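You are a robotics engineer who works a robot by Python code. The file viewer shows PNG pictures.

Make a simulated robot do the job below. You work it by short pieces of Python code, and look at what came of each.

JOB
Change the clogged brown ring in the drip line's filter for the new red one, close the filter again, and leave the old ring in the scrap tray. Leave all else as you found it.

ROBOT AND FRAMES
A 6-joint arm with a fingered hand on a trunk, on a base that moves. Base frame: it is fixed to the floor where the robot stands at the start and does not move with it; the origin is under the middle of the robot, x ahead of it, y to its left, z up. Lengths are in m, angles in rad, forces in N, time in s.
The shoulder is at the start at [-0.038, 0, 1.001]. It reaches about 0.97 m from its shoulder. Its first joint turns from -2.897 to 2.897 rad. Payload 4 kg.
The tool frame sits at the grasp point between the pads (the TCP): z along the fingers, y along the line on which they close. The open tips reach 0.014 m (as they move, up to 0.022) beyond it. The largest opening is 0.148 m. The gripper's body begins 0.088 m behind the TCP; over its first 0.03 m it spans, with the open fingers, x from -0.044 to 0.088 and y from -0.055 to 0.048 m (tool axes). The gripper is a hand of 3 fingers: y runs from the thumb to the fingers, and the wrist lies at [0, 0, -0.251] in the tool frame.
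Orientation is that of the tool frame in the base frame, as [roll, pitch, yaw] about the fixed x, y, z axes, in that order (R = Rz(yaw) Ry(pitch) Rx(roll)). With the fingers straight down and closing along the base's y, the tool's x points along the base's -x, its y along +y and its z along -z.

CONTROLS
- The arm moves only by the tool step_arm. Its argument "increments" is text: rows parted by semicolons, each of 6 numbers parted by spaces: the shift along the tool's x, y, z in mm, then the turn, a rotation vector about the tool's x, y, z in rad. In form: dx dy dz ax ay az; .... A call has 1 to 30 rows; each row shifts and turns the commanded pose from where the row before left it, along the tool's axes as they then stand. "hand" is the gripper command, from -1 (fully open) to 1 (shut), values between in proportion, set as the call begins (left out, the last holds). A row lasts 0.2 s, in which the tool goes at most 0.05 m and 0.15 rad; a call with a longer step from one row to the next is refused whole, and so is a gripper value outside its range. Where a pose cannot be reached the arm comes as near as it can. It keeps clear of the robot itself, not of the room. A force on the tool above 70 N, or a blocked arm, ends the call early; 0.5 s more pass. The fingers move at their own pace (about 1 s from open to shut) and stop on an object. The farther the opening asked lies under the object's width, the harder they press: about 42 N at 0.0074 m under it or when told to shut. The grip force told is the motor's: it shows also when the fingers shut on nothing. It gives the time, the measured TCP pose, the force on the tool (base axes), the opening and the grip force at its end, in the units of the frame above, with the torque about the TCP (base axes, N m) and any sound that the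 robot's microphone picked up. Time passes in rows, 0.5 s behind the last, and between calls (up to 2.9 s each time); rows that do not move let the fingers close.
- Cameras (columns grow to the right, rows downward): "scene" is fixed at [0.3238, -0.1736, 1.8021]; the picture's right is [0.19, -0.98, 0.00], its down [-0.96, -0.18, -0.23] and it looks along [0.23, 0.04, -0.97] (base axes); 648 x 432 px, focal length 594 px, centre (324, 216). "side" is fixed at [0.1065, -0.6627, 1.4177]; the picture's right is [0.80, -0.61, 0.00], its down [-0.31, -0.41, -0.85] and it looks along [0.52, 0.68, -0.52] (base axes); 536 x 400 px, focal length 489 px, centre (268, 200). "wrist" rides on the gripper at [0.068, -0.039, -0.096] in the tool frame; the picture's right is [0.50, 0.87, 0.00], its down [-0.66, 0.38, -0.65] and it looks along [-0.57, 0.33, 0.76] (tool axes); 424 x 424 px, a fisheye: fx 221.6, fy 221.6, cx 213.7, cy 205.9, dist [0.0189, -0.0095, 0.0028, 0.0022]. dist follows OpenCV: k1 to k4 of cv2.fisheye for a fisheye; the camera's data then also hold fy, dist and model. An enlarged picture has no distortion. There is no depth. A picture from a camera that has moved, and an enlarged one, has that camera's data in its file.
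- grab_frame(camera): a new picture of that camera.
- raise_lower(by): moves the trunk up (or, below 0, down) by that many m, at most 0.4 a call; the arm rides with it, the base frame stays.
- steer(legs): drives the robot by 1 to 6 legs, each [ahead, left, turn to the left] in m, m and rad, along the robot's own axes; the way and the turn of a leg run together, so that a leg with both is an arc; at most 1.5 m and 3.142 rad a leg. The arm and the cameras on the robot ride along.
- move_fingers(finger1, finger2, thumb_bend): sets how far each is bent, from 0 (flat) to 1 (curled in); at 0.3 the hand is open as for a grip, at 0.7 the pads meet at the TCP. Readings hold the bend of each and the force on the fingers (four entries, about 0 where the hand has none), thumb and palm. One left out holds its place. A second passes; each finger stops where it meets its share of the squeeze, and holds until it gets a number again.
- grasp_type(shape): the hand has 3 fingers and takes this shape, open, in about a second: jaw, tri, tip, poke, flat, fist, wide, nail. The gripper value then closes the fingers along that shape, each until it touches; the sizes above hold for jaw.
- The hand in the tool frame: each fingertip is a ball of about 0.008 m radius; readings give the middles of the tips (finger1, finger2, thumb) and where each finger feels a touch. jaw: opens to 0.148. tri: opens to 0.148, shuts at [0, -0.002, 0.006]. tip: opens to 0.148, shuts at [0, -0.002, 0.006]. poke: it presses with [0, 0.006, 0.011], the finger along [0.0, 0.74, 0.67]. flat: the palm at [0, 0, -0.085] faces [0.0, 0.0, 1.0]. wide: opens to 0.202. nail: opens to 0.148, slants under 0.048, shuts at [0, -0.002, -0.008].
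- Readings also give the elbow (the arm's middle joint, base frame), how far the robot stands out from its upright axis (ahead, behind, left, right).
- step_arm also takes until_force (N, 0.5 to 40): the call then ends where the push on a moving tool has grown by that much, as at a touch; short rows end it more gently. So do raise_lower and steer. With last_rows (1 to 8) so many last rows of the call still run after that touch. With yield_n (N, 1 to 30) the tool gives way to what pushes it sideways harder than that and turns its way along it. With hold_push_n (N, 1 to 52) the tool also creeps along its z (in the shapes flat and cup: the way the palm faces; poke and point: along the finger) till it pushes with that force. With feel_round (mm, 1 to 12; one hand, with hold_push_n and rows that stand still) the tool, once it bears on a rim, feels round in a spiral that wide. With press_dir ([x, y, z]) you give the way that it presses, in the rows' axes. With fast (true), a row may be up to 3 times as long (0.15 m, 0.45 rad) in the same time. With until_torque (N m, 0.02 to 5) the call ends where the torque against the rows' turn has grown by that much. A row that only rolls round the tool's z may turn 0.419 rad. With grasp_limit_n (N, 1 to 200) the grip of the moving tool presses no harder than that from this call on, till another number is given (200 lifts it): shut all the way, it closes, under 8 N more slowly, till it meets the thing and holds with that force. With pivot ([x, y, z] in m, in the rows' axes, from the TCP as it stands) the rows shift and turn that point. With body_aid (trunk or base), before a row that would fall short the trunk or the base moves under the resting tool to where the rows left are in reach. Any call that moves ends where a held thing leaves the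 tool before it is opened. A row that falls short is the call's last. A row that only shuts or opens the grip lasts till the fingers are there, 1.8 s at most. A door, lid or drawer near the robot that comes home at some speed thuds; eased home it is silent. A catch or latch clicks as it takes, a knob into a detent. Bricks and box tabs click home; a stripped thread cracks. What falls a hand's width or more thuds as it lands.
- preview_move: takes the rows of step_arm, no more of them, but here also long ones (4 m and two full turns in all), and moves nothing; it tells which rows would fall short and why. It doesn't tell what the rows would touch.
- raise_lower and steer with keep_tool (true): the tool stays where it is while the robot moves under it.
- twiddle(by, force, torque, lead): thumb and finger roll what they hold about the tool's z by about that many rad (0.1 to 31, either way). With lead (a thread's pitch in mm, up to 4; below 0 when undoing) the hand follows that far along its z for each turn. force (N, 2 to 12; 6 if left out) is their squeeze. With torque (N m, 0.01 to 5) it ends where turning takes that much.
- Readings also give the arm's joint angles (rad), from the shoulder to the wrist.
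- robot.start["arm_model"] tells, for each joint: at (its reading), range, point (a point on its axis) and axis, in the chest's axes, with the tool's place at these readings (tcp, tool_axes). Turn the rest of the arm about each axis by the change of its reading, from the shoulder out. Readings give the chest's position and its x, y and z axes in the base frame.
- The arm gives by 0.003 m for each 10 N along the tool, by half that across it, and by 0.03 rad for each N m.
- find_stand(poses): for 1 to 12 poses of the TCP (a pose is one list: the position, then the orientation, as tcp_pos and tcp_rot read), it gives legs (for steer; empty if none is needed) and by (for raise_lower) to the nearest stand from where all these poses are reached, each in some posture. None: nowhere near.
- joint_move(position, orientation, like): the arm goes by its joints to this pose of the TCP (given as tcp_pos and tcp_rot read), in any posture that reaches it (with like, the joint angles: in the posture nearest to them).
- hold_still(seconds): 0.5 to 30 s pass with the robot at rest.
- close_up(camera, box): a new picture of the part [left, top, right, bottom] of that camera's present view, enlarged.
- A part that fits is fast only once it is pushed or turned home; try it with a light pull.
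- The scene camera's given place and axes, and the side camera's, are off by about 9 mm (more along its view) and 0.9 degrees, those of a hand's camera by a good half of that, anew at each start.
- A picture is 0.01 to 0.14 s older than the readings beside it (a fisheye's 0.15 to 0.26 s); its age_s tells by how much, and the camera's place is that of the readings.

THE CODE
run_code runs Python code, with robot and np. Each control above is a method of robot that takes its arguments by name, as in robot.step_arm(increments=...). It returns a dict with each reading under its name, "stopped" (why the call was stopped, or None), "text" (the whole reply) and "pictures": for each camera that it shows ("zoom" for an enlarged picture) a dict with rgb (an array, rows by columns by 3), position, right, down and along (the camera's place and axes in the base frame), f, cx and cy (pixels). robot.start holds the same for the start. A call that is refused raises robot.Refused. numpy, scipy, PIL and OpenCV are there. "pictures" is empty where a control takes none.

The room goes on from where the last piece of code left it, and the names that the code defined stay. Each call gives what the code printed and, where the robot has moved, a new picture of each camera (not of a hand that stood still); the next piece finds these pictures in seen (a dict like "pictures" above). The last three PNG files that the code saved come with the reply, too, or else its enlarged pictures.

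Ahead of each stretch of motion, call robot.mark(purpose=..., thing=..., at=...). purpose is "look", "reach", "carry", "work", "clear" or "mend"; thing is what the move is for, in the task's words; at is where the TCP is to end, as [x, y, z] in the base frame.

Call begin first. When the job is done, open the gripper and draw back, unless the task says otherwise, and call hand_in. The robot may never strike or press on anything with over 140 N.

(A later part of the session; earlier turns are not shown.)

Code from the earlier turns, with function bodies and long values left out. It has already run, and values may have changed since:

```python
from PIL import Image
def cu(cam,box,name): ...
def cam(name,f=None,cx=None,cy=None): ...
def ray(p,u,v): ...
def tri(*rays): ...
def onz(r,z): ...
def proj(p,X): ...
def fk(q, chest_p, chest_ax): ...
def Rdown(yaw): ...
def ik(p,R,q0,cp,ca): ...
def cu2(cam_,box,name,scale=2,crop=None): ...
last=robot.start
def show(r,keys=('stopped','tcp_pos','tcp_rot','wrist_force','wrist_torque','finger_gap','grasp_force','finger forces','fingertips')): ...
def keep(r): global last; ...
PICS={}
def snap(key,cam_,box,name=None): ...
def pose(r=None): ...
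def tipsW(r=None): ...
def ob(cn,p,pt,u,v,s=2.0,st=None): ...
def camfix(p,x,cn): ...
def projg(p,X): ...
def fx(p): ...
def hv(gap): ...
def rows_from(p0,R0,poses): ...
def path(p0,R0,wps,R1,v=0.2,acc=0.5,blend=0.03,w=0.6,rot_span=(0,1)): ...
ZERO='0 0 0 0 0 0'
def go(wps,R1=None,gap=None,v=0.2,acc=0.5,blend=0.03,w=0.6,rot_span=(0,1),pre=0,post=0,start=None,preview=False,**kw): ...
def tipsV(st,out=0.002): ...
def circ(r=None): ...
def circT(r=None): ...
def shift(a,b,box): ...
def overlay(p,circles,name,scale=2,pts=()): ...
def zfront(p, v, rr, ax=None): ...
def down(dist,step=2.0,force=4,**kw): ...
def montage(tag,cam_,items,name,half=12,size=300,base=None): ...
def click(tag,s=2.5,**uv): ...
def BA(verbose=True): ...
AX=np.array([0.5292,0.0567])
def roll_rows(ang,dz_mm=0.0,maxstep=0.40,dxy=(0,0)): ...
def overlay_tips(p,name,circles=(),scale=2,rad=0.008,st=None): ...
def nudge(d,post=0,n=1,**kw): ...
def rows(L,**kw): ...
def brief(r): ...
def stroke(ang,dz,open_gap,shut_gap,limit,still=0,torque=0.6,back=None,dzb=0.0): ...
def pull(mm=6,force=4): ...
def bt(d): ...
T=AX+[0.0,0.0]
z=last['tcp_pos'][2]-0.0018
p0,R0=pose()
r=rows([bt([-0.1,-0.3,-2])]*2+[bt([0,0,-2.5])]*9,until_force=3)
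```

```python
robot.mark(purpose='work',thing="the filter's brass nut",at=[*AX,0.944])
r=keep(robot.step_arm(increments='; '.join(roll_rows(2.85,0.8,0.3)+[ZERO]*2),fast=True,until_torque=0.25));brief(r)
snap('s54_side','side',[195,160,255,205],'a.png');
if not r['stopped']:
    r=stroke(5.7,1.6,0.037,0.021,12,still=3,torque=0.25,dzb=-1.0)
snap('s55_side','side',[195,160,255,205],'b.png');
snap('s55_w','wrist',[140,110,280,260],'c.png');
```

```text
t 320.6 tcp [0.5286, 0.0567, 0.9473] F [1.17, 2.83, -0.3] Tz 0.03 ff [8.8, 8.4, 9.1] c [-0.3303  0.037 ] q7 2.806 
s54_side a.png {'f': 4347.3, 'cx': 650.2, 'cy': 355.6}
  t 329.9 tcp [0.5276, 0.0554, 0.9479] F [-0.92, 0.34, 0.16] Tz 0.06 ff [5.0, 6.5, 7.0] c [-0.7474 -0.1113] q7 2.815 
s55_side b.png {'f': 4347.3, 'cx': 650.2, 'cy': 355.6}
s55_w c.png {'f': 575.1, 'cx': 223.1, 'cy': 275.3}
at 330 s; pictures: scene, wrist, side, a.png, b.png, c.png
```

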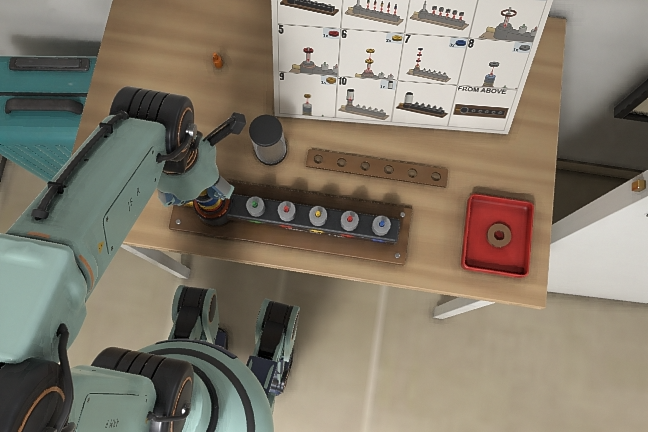

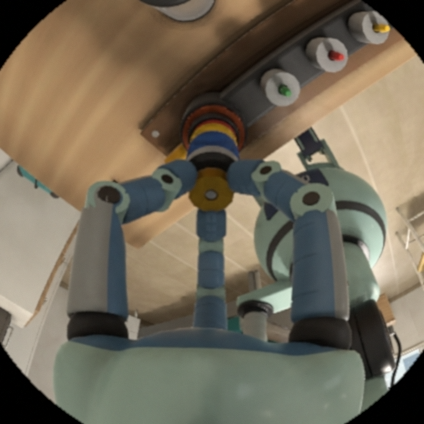

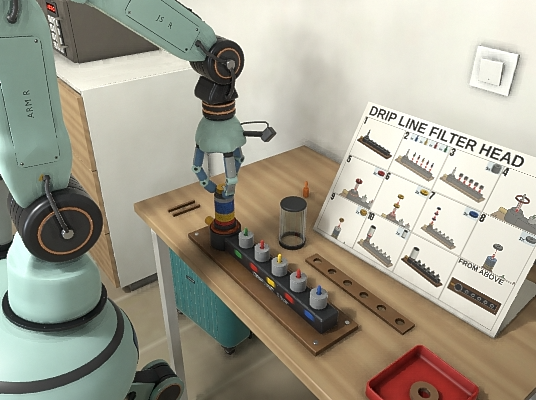

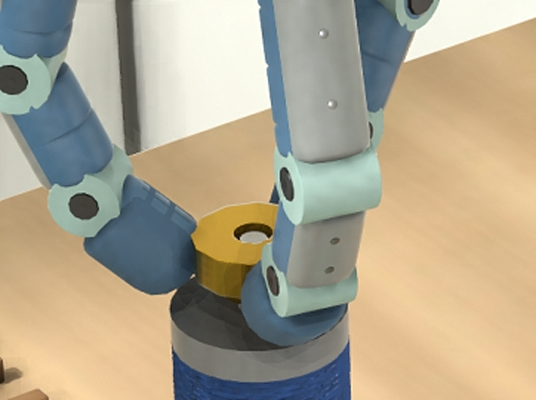

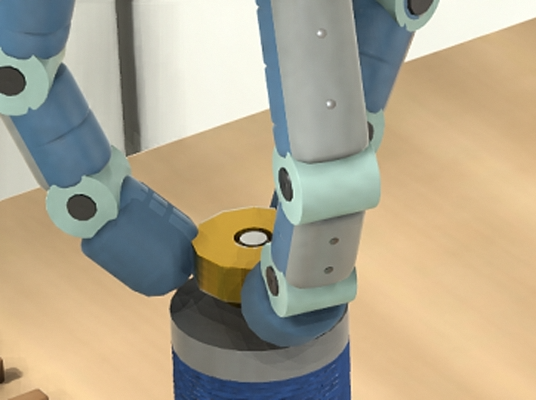

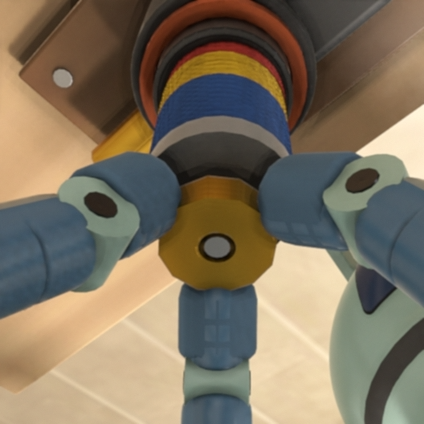

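```python
for i in range(2):
    r=stroke(5.7,1.15,0.037,0.021,12,still=2 if i else 0,torque=0.25,dzb=1.9 if i==0 else 0)
    if r['stopped']: break
snap('s56_side','side',[195,160,255,205],'a.png');
snap('s56_w','wrist',[140,110,280,260],'b.png');
Image.fromarray(np.hstack([PICS['s14_side']['rgb'],PICS['s56_side']['rgb']])).save('a.png')
```

```text
t 338.8 tcp [0.5295, 0.0553, 0.9446] F [2.5, -0.5, 0.0] Tz 0.04 ff [9.0, 9.4, 11.3] c [ 0.0321 -0.5048] q7 2.808 
  t 347.7 tcp [0.529, 0.0552, 0.9425] F [2.98, -1.66, 0.29] Tz 0.06 ff [8.8, 10.3, 10.6] c [-0.9299 -0.8981] q7 2.819 
s56_side a.png {'f': 4347.3, 'cx': 650.2, 'cy': 355.6}
s56_w b.png {'f': 575.1, 'cx': 223.1, 'cy': 275.3}
at 348 s; pictures: scene, wrist, side, b.png, a.png
```

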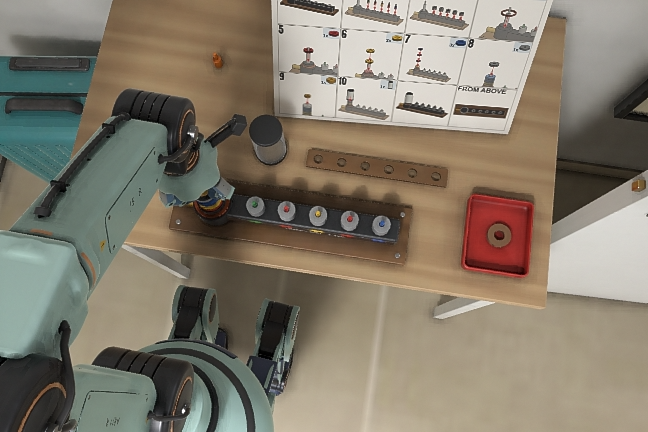

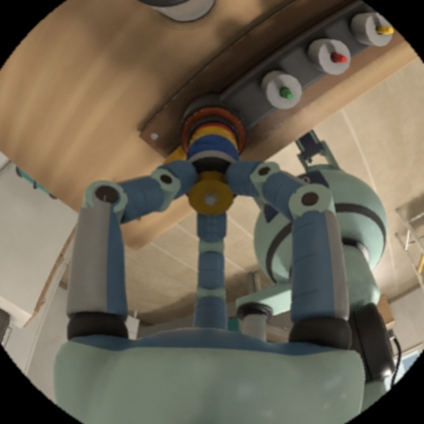

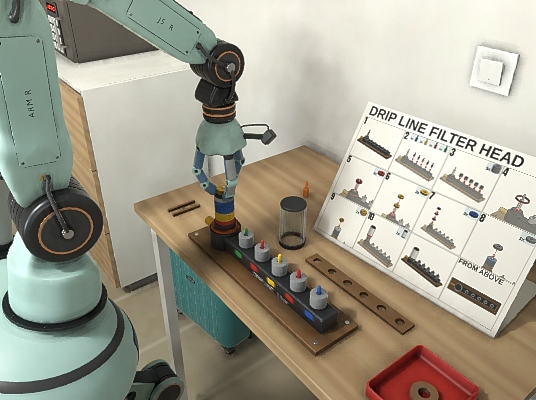

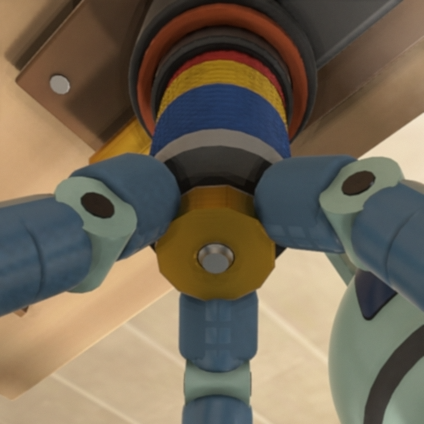

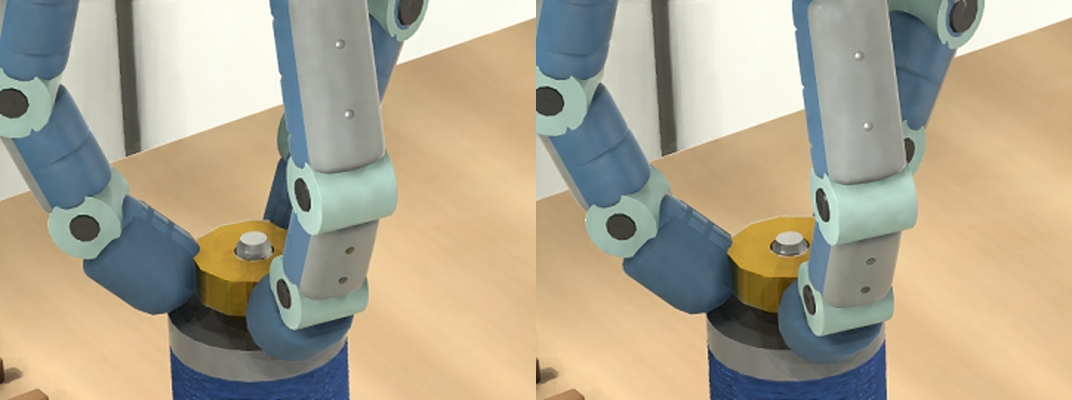

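```python
r=keep(robot.step_arm(increments='; '.join([ZERO]+roll_rows(-5.7,-0.4,0.415)),hand=hv(0.037),fast=True));brief(r)
L=[ZERO]*3+['0 0 0 0 0 0.2']+['0 0 0 0 0 0.3']*10+['0 0 0 0 0 0.2']*2+['0 0 0 0 0 0.15']*14
r=keep(robot.step_arm(increments='; '.join(L),hand=hv(0.018),grasp_limit_n=22,until_torque=0.4));print(r['text'])
snap('s57_side','side',[195,160,255,205],'a.png');
snap('s57_w','wrist',[140,110,280,260],'b.png');
Image.fromarray(np.hstack([PICS['s14_side']['rgb'],PICS['s57_side']['rgb']])).save('a.png')
```

```text
t 352.0 tcp [0.5285, 0.0565, 0.9422] F [0.1, -0.5, -0.4] Tz 0.01 ff [0.1, 0.1, 0.1] c [ 0.5379 -0.7775] q7 -2.899 
time_s: 359.1
tcp_pos: [0.5271, 0.0563, 0.9442]
tcp_rot: [-3.135, 0.002, -1.253]
wrist_force: [-1.6, 2.8, -0.5]
wrist_torque: [0.05, -0.04, 0.03]
finger_gap: 0.0228
grasp_force: 22.1
shape: tip
bend: [0.68, 0.67, 0.64]
finger forces: [13.0, 13.2, 0.0, 0.1, 15.4, 0.0]
fingertips: [[0.0127, 0.0082, 0.0032], [-0.0123, 0.0081, 0.0052], [0.0002, -0.0162, 0.0041]]
touch: [[0.0108, 0.0061, 0.0031], [-0.0114, 0.0071, 0.0036], [0.0002, -0.0134, 0.0044]]
joint angles: [0.01, -0.264, 0.0, 2.304, 0.01, 0.899, 2.803]
elbow: [0.2304, 0.058, 1.3742]
joints allow a turn about the tool's z of: [0.175, -5.76]
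trunk travel left (down, up): [-0.15, 0.167]
robot x, y, heading: [0.2561, 0.0597, -0.003]
stands out: [0.355, 0.316, 0.354, 0.26]
chest position: [0.1898, 0.058, 1.006]
chest axes: [[0.9806, -0.0031, -0.1961], [0.0031, 1.0, -0.0003], [0.1961, -0.0004, 0.9806]]
s57_side a.png {'f': 4347.3, 'cx': 650.2, 'cy': 355.6}
s57_w b.png {'f': 575.1, 'cx': 223.1, 'cy': 275.3}
at 359 s; pictures: scene, wrist, side, b.png, a.png
```

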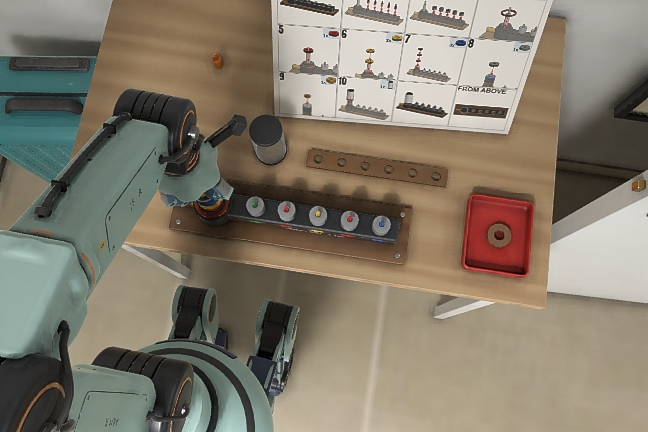

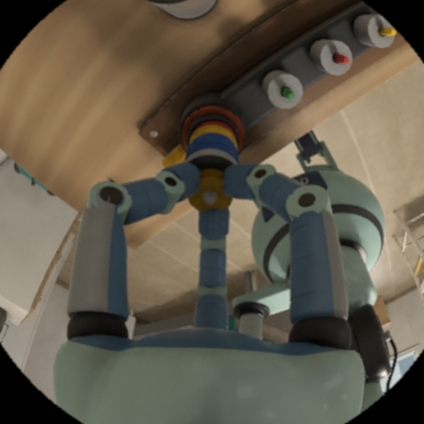

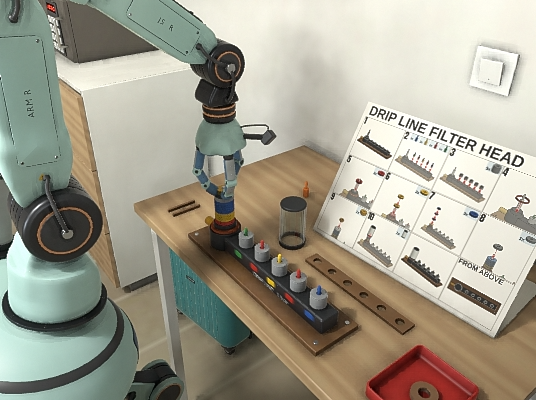

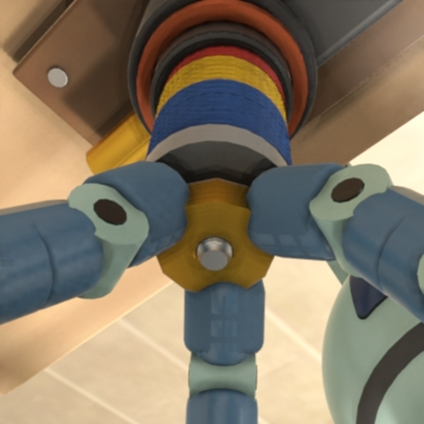

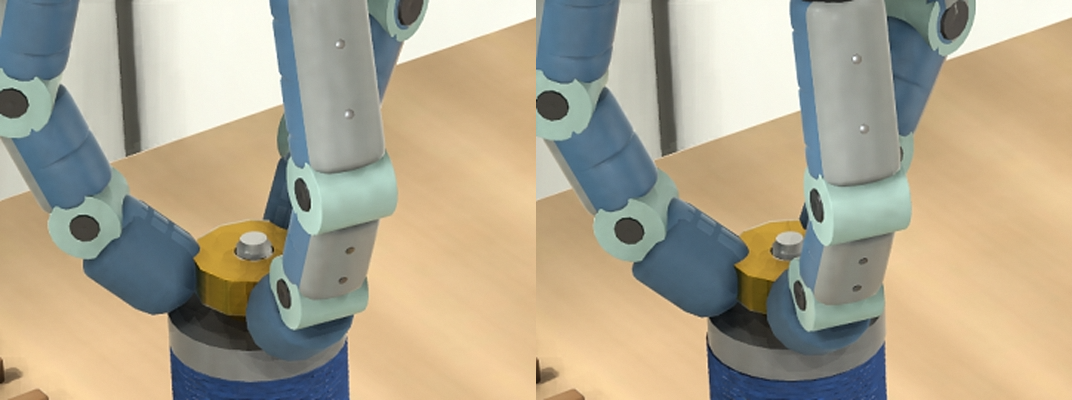

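```python
r=keep(robot.step_arm(increments='; '.join([ZERO]+roll_rows(-4.2,0,0.415)+[ZERO]),hand=hv(0.037)));brief(r)
snap('s58_w','wrist',[140,110,280,260],'b.png');
L=[ZERO]*4+['0 0 0 0 0 0.1']*14
r=keep(robot.step_arm(increments='; '.join(L),hand=hv(0.020),grasp_limit_n=18,until_torque=0.2));print(r['text'])
snap('s59_side','side',[195,160,255,205],'a.png');
snap('s59_w','wrist',[140,110,280,260],'c.png');
```

```text
t 362.9 tcp [0.5284, 0.056, 0.9432] F [1.5, -0.1, 0.4] Tz -0.03 ff [0.0, 0.1, 0.1] c [0.1   0.283] q7 -1.391 
s58_w b.png {'f': 575.1, 'cx': 223.1, 'cy': 275.3}
time_s: 368.8
tcp_pos: [0.5307, 0.0567, 0.9439]
tcp_rot: [3.134, 0.0, 1.671]
wrist_force: [2.9, 1.1, -0.3]
wrist_torque: [0.01, 0.01, 0.16]
finger_gap: 0.0236
grasp_force: 17.3
shape: tip
bend: [0.66, 0.66, 0.64]
finger forces: [13.9, 15.8, 0.0, 0.0, 17.9, 0.0]
fingertips: [[0.0147, 0.0094, 0.0048], [-0.013, 0.01, 0.0056], [0.0003, -0.0178, 0.0049]]
touch: [[0.0113, 0.006, 0.0046], [-0.0104, 0.0068, 0.004], [0.0001, -0.0158, 0.0052]]
joint angles: [0.003, -0.26, 0.0, 2.299, 0.002, 0.899, -0.11]
elbow: [0.234, 0.0564, 1.3777]
joints allow a turn about the tool's z of: [3.142, -2.793]
trunk travel left (down, up): [-0.15, 0.167]
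robot x, y, heading: [0.2561, 0.0596, -0.003]
stands out: [0.323, 0.315, 0.354, 0.26]
chest position: [0.1901, 0.0579, 1.0061]
chest axes: [[0.9805, -0.0031, -0.1964], [0.0032, 1.0, -0.0001], [0.1964, -0.0005, 0.9805]]
stopped in row 18: the torque grew by the amount asked; the commanded pose is now the measured one
s59_side a.png {'f': 4347.3, 'cx': 650.2, 'cy': 355.6}
s59_w c.png {'f': 575.1, 'cx': 223.1, 'cy': 275.3}
at 369 s; pictures: scene, wrist, side, b.png, a.png, c.png
```

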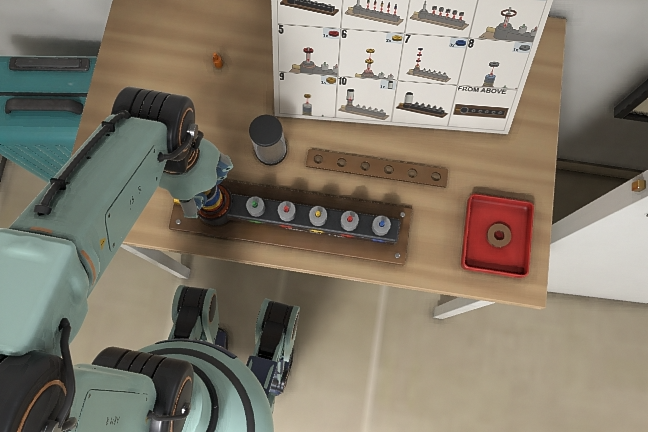

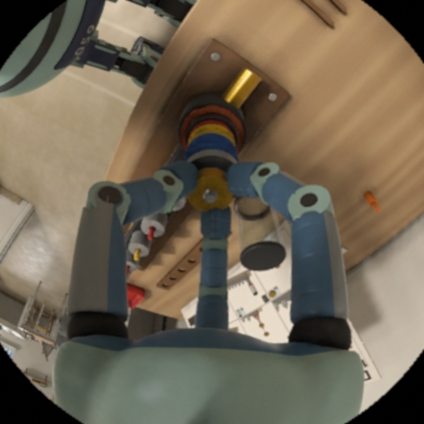

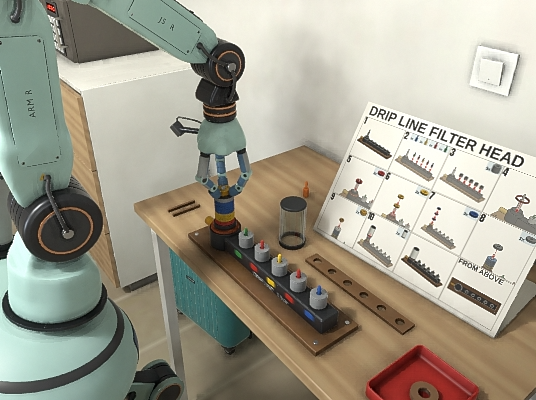

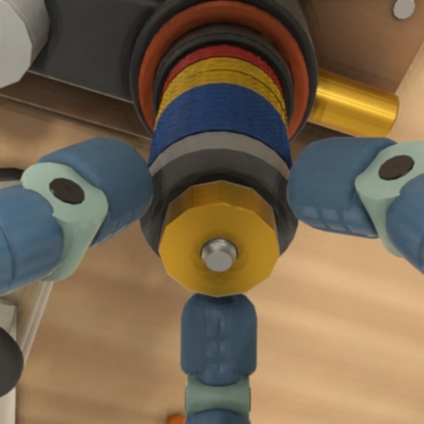

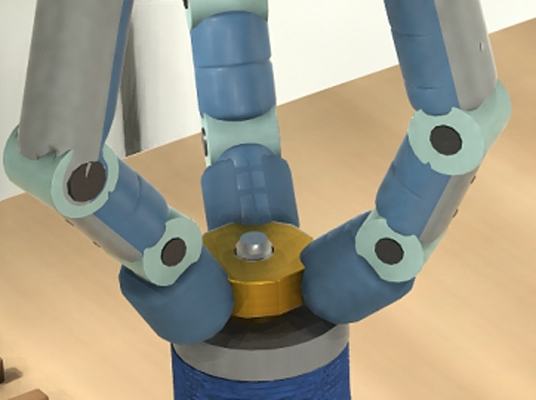

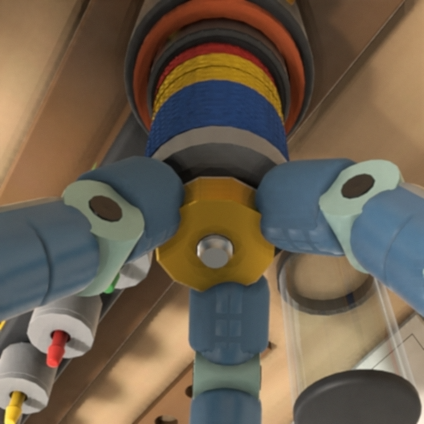

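```python
r=keep(robot.step_arm(increments='; '.join(['0 0 0 0 0 0.05']*10),until_torque=0.2));print(r['text'])
snap('s60_side','side',[195,160,255,205],'a.png');
snap('s60_w','wrist',[140,110,280,260],'b.png');
Image.fromarray(np.hstack([PICS['s59_side']['rgb'],PICS['s60_side']['rgb']])).save('a.png')
Image.fromarray(np.hstack([PICS['s59_w']['rgb'],PICS['s60_w']['rgb']])).save('b.png')
```

```text
time_s: 372.5
tcp_pos: [0.5308, 0.0581, 0.943]
tcp_rot: [3.135, -0.001, 1.178]
wrist_force: [4.6, 4.6, 0.9]
wrist_torque: [0.04, 0.05, 0.21]
finger_gap: 0.0235
grasp_force: 18.5
shape: tip
bend: [0.67, 0.67, 0.64]
finger forces: [13.8, 20.4, 0.0, 0.1, 17.2, 0.0]
fingertips: [[0.0156, 0.0047, 0.0048], [-0.0102, 0.0129, 0.0039], [0.0006, -0.0168, 0.0049]]
touch: [[0.01, 0.0036, 0.004], [-0.009, 0.0094, 0.0032], [-0.0006, -0.0146, 0.0062]]
joint angles: [0.002, -0.257, 0.0, 2.297, 0.002, 0.899, 0.387]
elbow: [0.2354, 0.0568, 1.3786]
joints allow a turn about the tool's z of: [2.618, -3.316]
trunk travel left (down, up): [-0.15, 0.167]
robot x, y, heading: [0.2561, 0.0597, -0.003]
stands out: [0.327, 0.315, 0.354, 0.26]
chest position: [0.1903, 0.0582, 1.0061]
chest axes: [[0.9805, -0.0031, -0.1966], [0.0031, 1.0, -0.0004], [0.1966, -0.0002, 0.9805]]
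s60_side a.png {'f': 4347.3, 'cx': 650.2, 'cy': 355.6}
s60_w b.png {'f': 575.1, 'cx': 223.1, 'cy': 275.3}
at 373 s; pictures: scene, wrist, side, a.png, b.png
```

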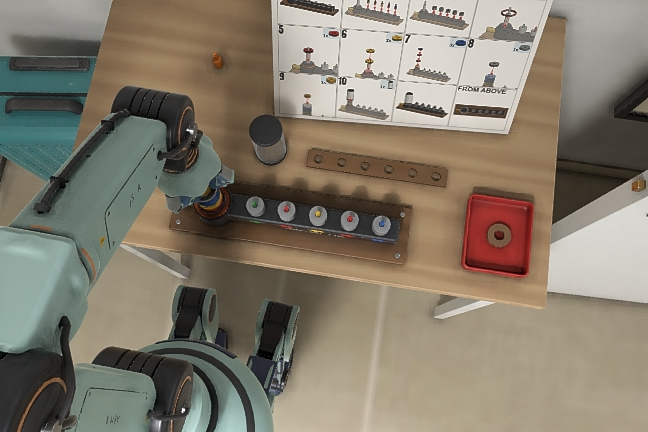

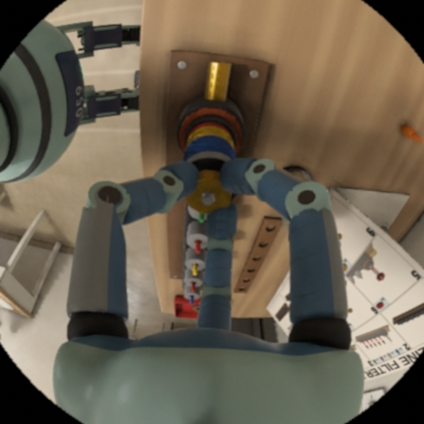

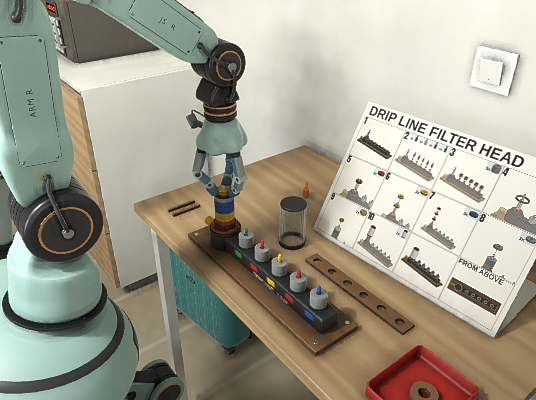

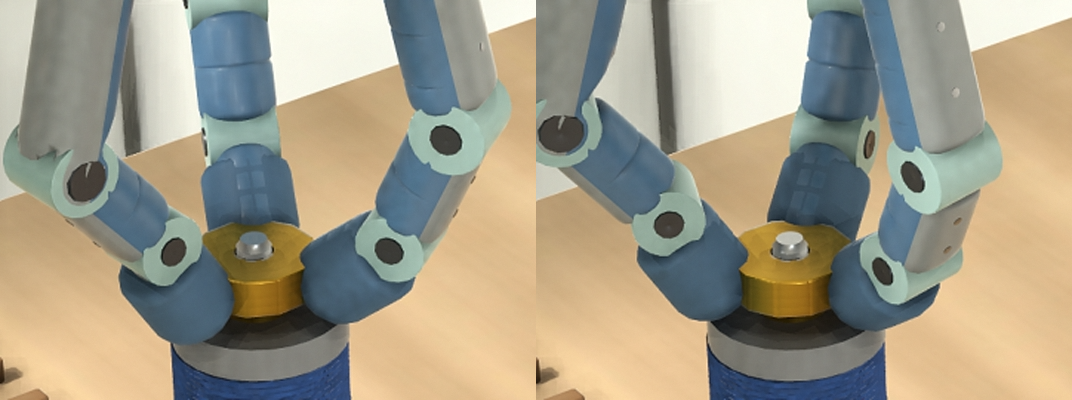

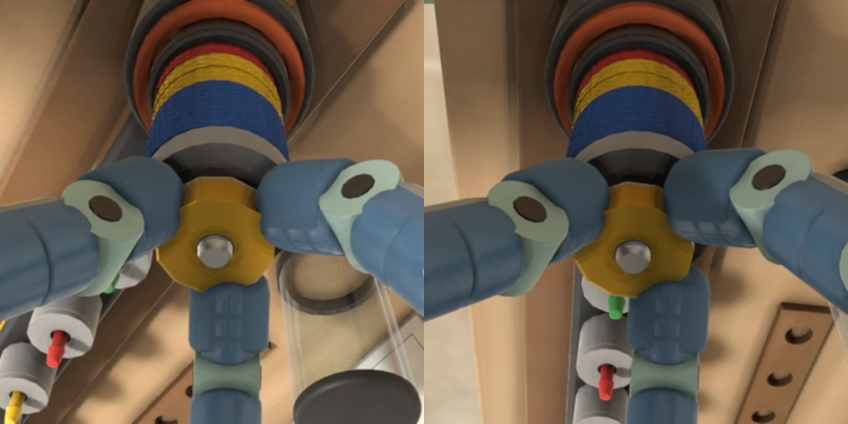

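```python
robot.mark(purpose='clear',thing="the filter's brass nut",at=[*AX,0.98])
r=rows([ZERO],hand=hv(0.076))
BW=np.array([0.6513,-0.0143])
robot.mark(purpose='reach',thing="the filter's bowl",at=[*BW,0.8775])
p0,R0=pose()
r=go([[p0[0],p0[1],0.99],[*BW,0.97],[*BW,0.8785]],v=0.15,acc=0.35,blend=[0.025,0.04],rot_span=(0.1,0.75),post=2)
print(circ())
snap('s61_nut','side',[180,150,270,225],'c.png');
snap('s61_side','side',[255,180,345,260],'a.png');
snap('s61_w','wrist',[130,90,300,270],'b.png');
overlay_tips(PICS['s61_side'],'a.png',[(*BW,0.8985,0.027),(*BW,0.7985,0.029)])
a=PICS['s12_side']['rgb'];b=PICS['s61_nut']['rgb']
print('nut hole',shift(a,b,(245,205,275,214)),'nut top',shift(a,b,(230,180,292,194)),'plate',shift(a,b,(225,255,300,288)),'stud',shift(a,b,(250,188,270,202)))
Image.fromarray(np.hstack([a[170:400,190:340],b[170:400,190:340]])).resize((1200,920),Image.BICUBIC).save('c.png')
```

```text
stopped: None | tcp_pos: [0.5311, 0.0559, 0.9429] | tcp_rot: [3.135, -0.001, 1.178] | wrist_force: [-0.4, -0.3, -0.7] | wrist_torque: [0.0, 0.03, 0.01] | finger_gap: 0.0765 | grasp_force: 0.2 | finger forces: [0.0, 0.1, 0.1, 0.0, 0.0, 0.1] | fingertips: [[0.0396, 0.0227, 0.0062], [-0.0404, 0.0238, 0.0063], [-0.0001, -0.0467, 0.0061]]
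13 rows stopped: None | tcp_pos: [0.6499, -0.014, 0.8789] | tcp_rot: [-3.141, -0.001, 1.596] | wrist_force: [0.4, 0.2, 0.8] | wrist_torque: [0.0, -0.01, 0.0] | finger_gap: 0.0764 | grasp_force: 0.0 | finger forces: [0.0, 0.1, 0.0, 0.1, 0.0, 0.0] | fingertips: [[0.0399, 0.0237, 0.0059], [-0.0398, 0.0237, 0.0058], [-0.0001, -0.0467, 0.0061]]
(array([ 0.6497, -0.0139,  0.873 ]), np.float64(0.04647871405816001))
s61_nut c.png {'f': 2608.4, 'cx': 497.3, 'cy': 266.7}
s61_side a.png {'f': 2445.4, 'cx': 108.0, 'cy': 100.0}
s61_w b.png {'f': 460.8, 'cx': 208.3, 'cy': 279.5}
nut hole [-0.1253 -0.108 ] nut top [0.3206 0.4079] plate [ 1.5661 -0.4608] stud [-0.165  -0.5502]
at 377 s; pictures: scene, wrist, side, b.png, a.png, c.png
```

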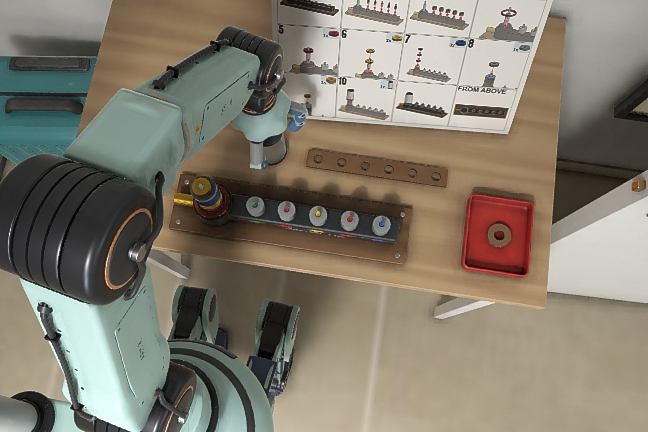

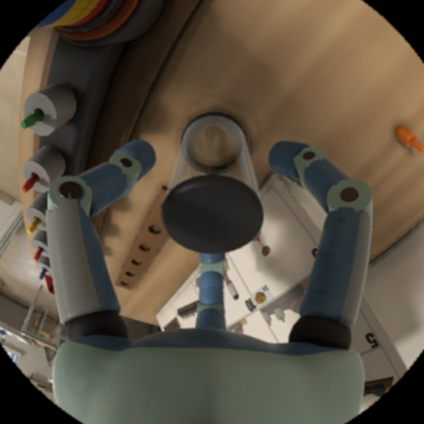

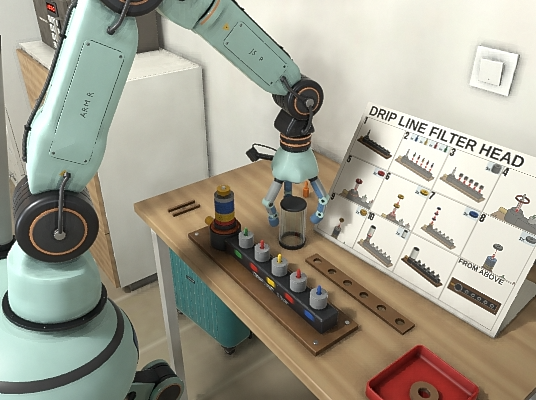

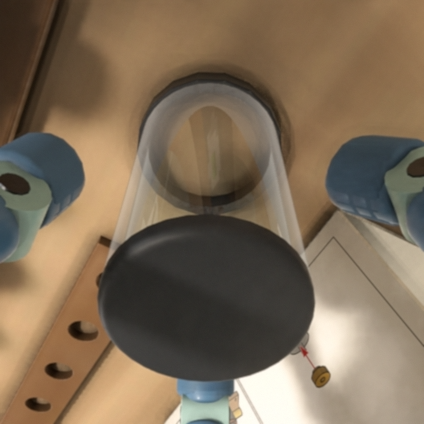

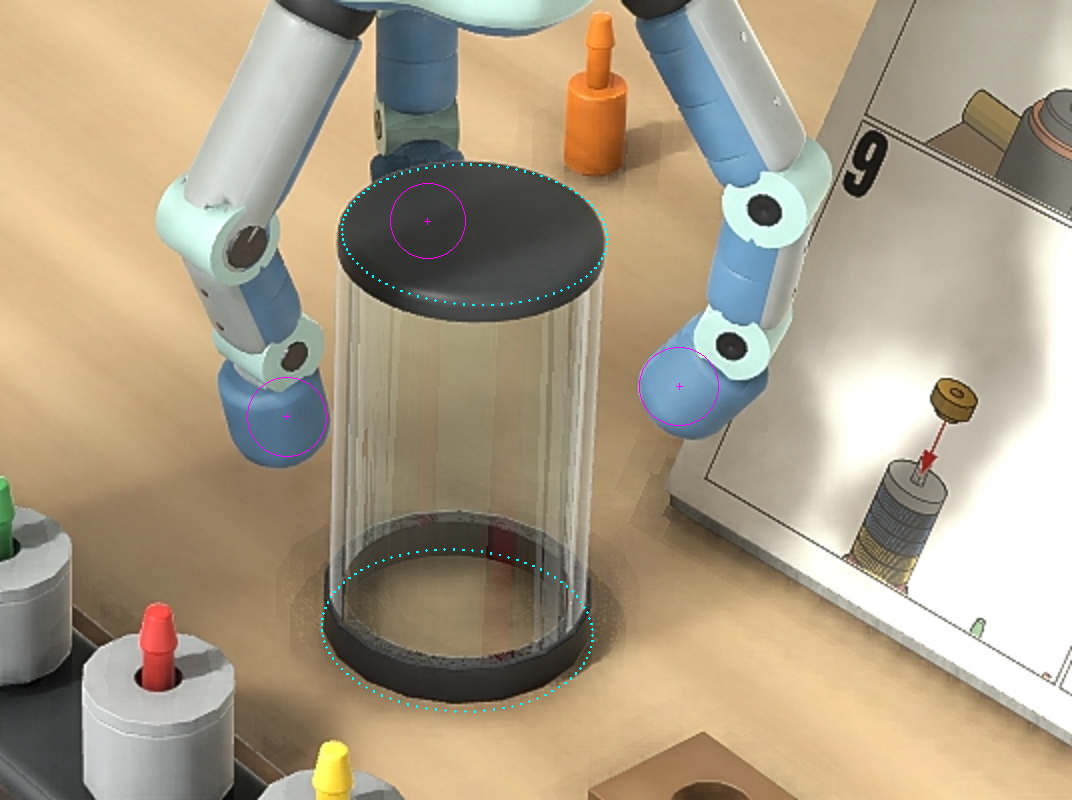

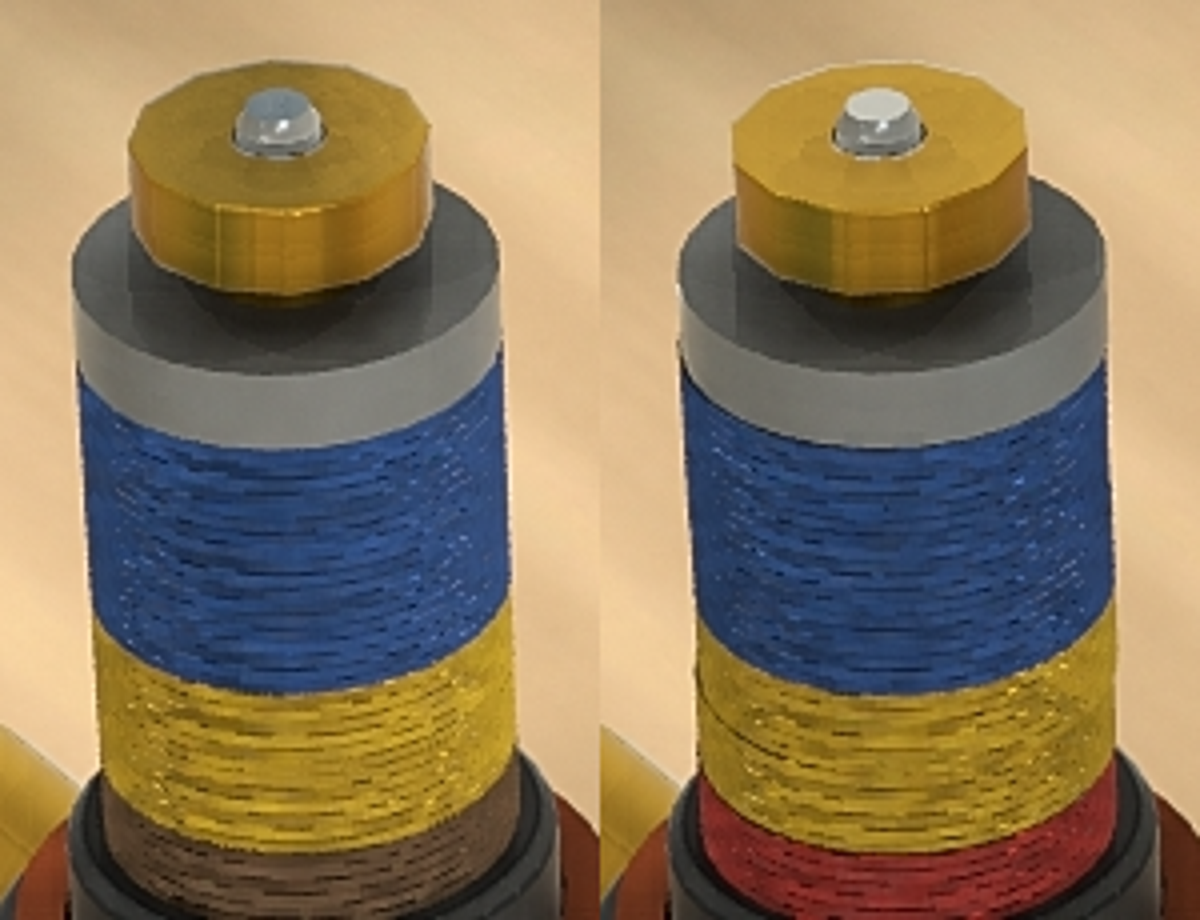

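```python
r=rows([ZERO]*5,hand=hv(0.047),grasp_limit_n=7);print(circ(),circT(),r.get('touch'))
snap('s62_side','side',[255,180,345,260],'c.png');
BOWL_UP=last
c=circT(); assert r['grasp_force']>4
p0,R0=pose();off=(R0@np.r_[c[:2],0])[:2]
T=AX-off*0.7
robot.mark(purpose='carry',thing="the filter's bowl",at=[*AX,0.944])
r=go([[p0[0],p0[1],1.05],[*T,1.05],[*T,1.034]],v=0.14,acc=0.25,blend=[0.06,0.012],post=2,grasp_limit_n=13)
print(circ(),circT())
snap('s63_side','side',[180,110,270,205],'a.png');
snap('s63_w','wrist',[130,80,300,270],'b.png');
zb=last['tcp_pos'][2]-0.0795
overlay(PICS['s63_side'],[(*AX,zb,0.0285),(*AX,zb+0.1,0.027)],'a.png')
overlay(PICS['s63_w'],[(*AX,zb,0.0285),(*AX,zb+0.1,0.027),(*AX,0.8555,0.0285)],'b.png')
```

```text
stopped: None | tcp_pos: [0.65, -0.0141, 0.8788] | tcp_rot: [-3.141, -0.001, 1.596] | wrist_force: [0.4, -0.2, -0.1] | wrist_torque: [0.01, 0.01, -0.06] | finger_gap: 0.0511 | grasp_force: 7.0 | finger forces: [5.9, 5.6, 0.0, 0.0, 5.5, 0.0] | fingertips: [[0.0285, 0.016, 0.0047], [-0.0293, 0.0168, 0.0043], [0.0007, -0.0312, 0.0053]]
(array([ 0.6514, -0.0147,  0.874 ]), np.float64(0.03258391696754075)) [-0.0006  0.0014  0.0048] [[0.0233, 0.0137, 0.0044], [-0.0238, 0.014, 0.0047], [0.0008, -0.0254, 0.0052]]
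s62_side c.png {'f': 2445.4, 'cx': 108.0, 'cy': 100.0}
16 rows stopped: None | tcp_pos: [0.5256, 0.0561, 1.0342] | tcp_rot: [3.14, -0.001, 1.596] | wrist_force: [0.0, -0.2, -0.8] | wrist_torque: [-0.02, 0.01, 0.03] | finger_gap: 0.0503 | grasp_force: 12.7 | finger forces: [11.1, 11.1, 0.0, 0.0, 11.0, 0.0] | fingertips: [[0.0285, 0.016, 0.0047], [-0.028, 0.0158, 0.005], [0.0007, -0.0312, 0.0053]]
(array([0.5264, 0.0564, 1.0292]), np.float64(0.032022578655102295)) [0.0003 0.0008 0.005 ]
s63_side a.png {'f': 2059.3, 'cx': 449.1, 'cy': 378.9}
s63_w b.png {'f': 430.1, 'cx': 208.4, 'cy': 289.1}
at 382 s; pictures: scene, wrist, side, c.png, a.png, b.png
```

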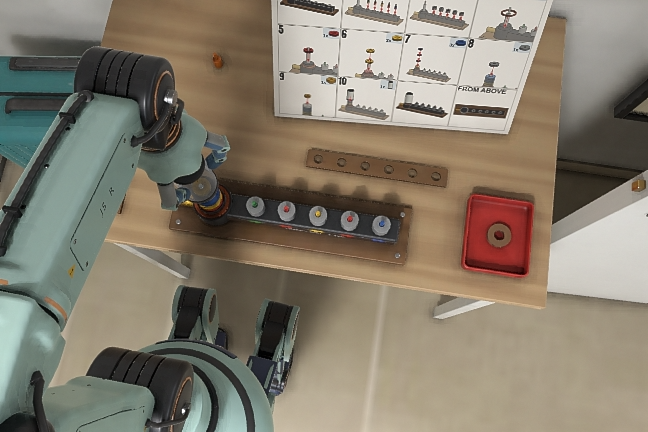

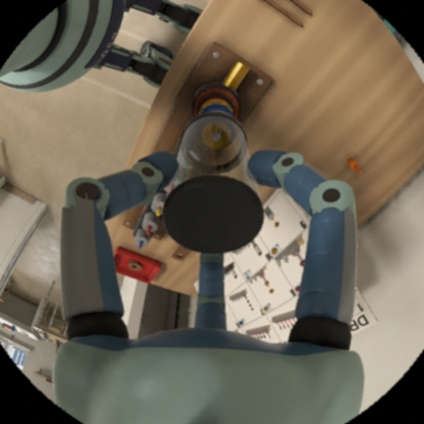

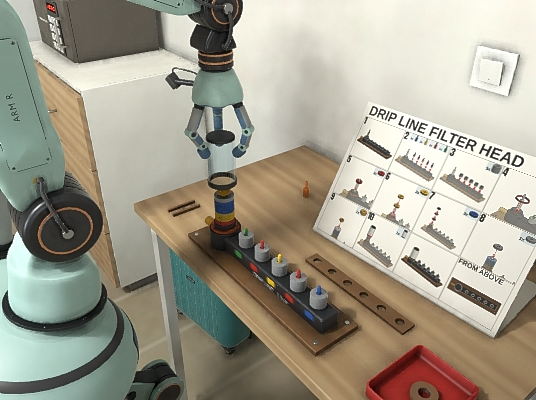

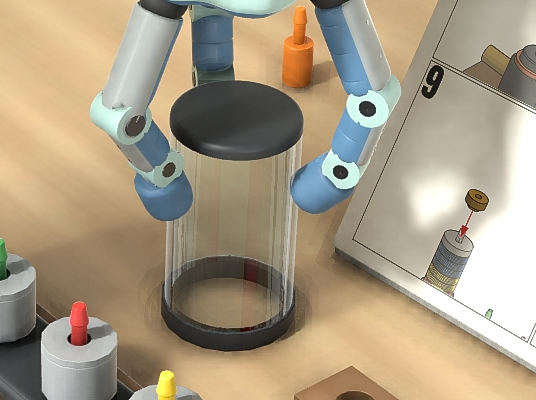

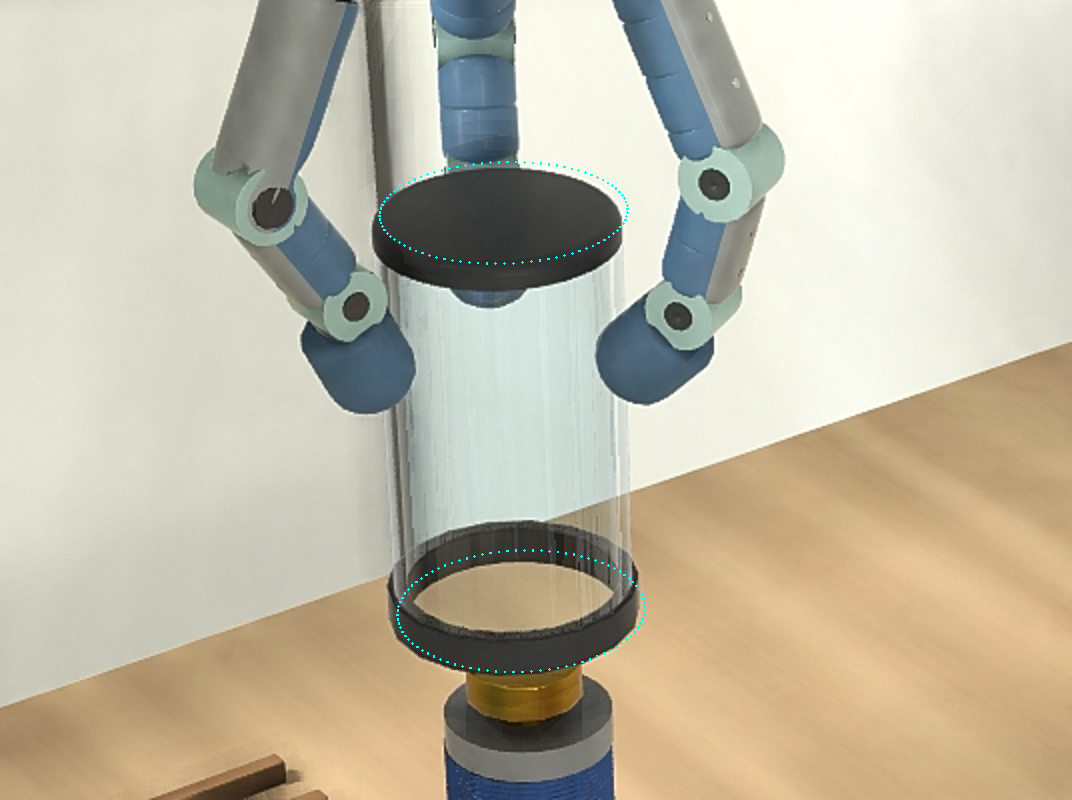

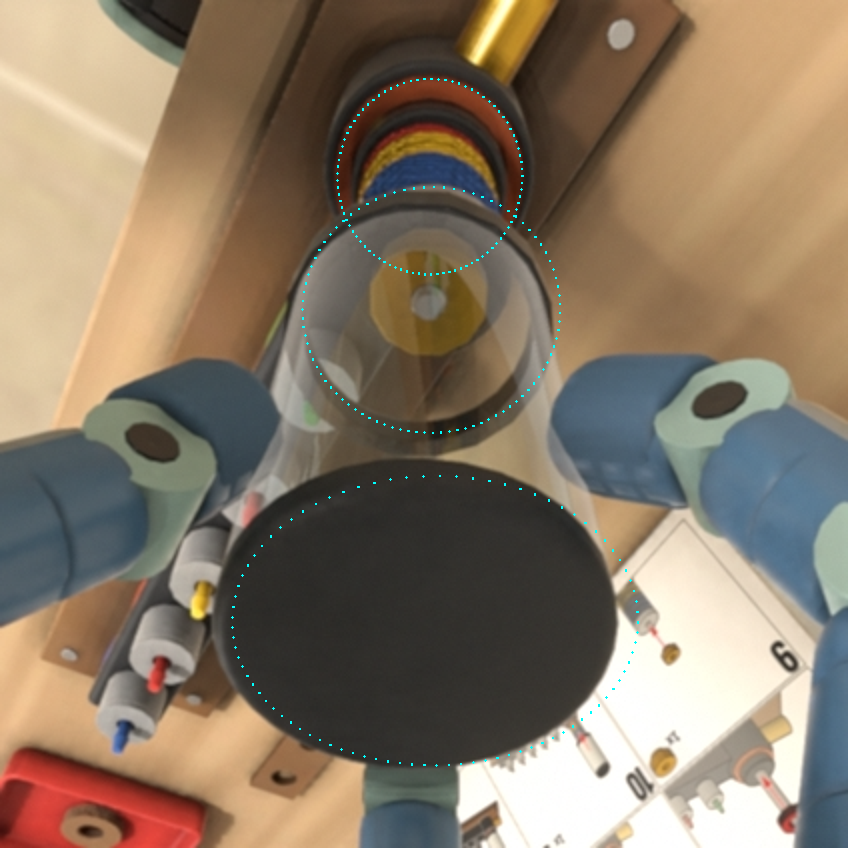

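```python
p0,R0=pose()
T=p0[:2]+[0.0022,0.0002]
r=go([[*T,p0[2]-0.008],[*T,0.954]],R1=R0,v=0.06,acc=0.2,blend=0.004,post=2)
print(circ(),circT())
snap('s64_side','side',[190,160,260,240],'a.png');
snap('s64_w','wrist',[130,80,300,270],'b.png');
zb=last['tcp_pos'][2]-0.0795
overlay(PICS['s64_side'],[(*AX,zb,0.029),(*AX,zb+0.1,0.027),(*AX,0.8555,0.0285)],'a.png')
overlay(PICS['s64_w'],[(*AX,zb,0.029),(*AX,zb+0.1,0.027),(*AX,0.8555,0.0285)],'b.png')
```

```text
11 rows stopped: None | tcp_pos: [0.5292, 0.056, 0.9529] | tcp_rot: [3.14, -0.001, 1.596] | wrist_force: [0.6, -0.9, -0.6] | wrist_torque: [-0.01, 0.01, 0.01] | finger_gap: 0.0498 | grasp_force: 13.1 | finger forces: [10.6, 10.9, 0.1, 0.0, 11.1, 0.0] | fingertips: [[0.0285, 0.016, 0.0047], [-0.028, 0.0158, 0.005], [0.0007, -0.0312, 0.0053]]
(array([0.53  , 0.0563, 0.9479]), np.float64(0.03202257865510382)) [0.0003 0.0008 0.005 ]
s64_side a.png {'f': 2445.4, 'cx': 483.0, 'cy': 200.0}
s64_w b.png {'f': 430.1, 'cx': 208.4, 'cy': 289.1}
at 384 s; pictures: scene, wrist, side, a.png, b.png
```

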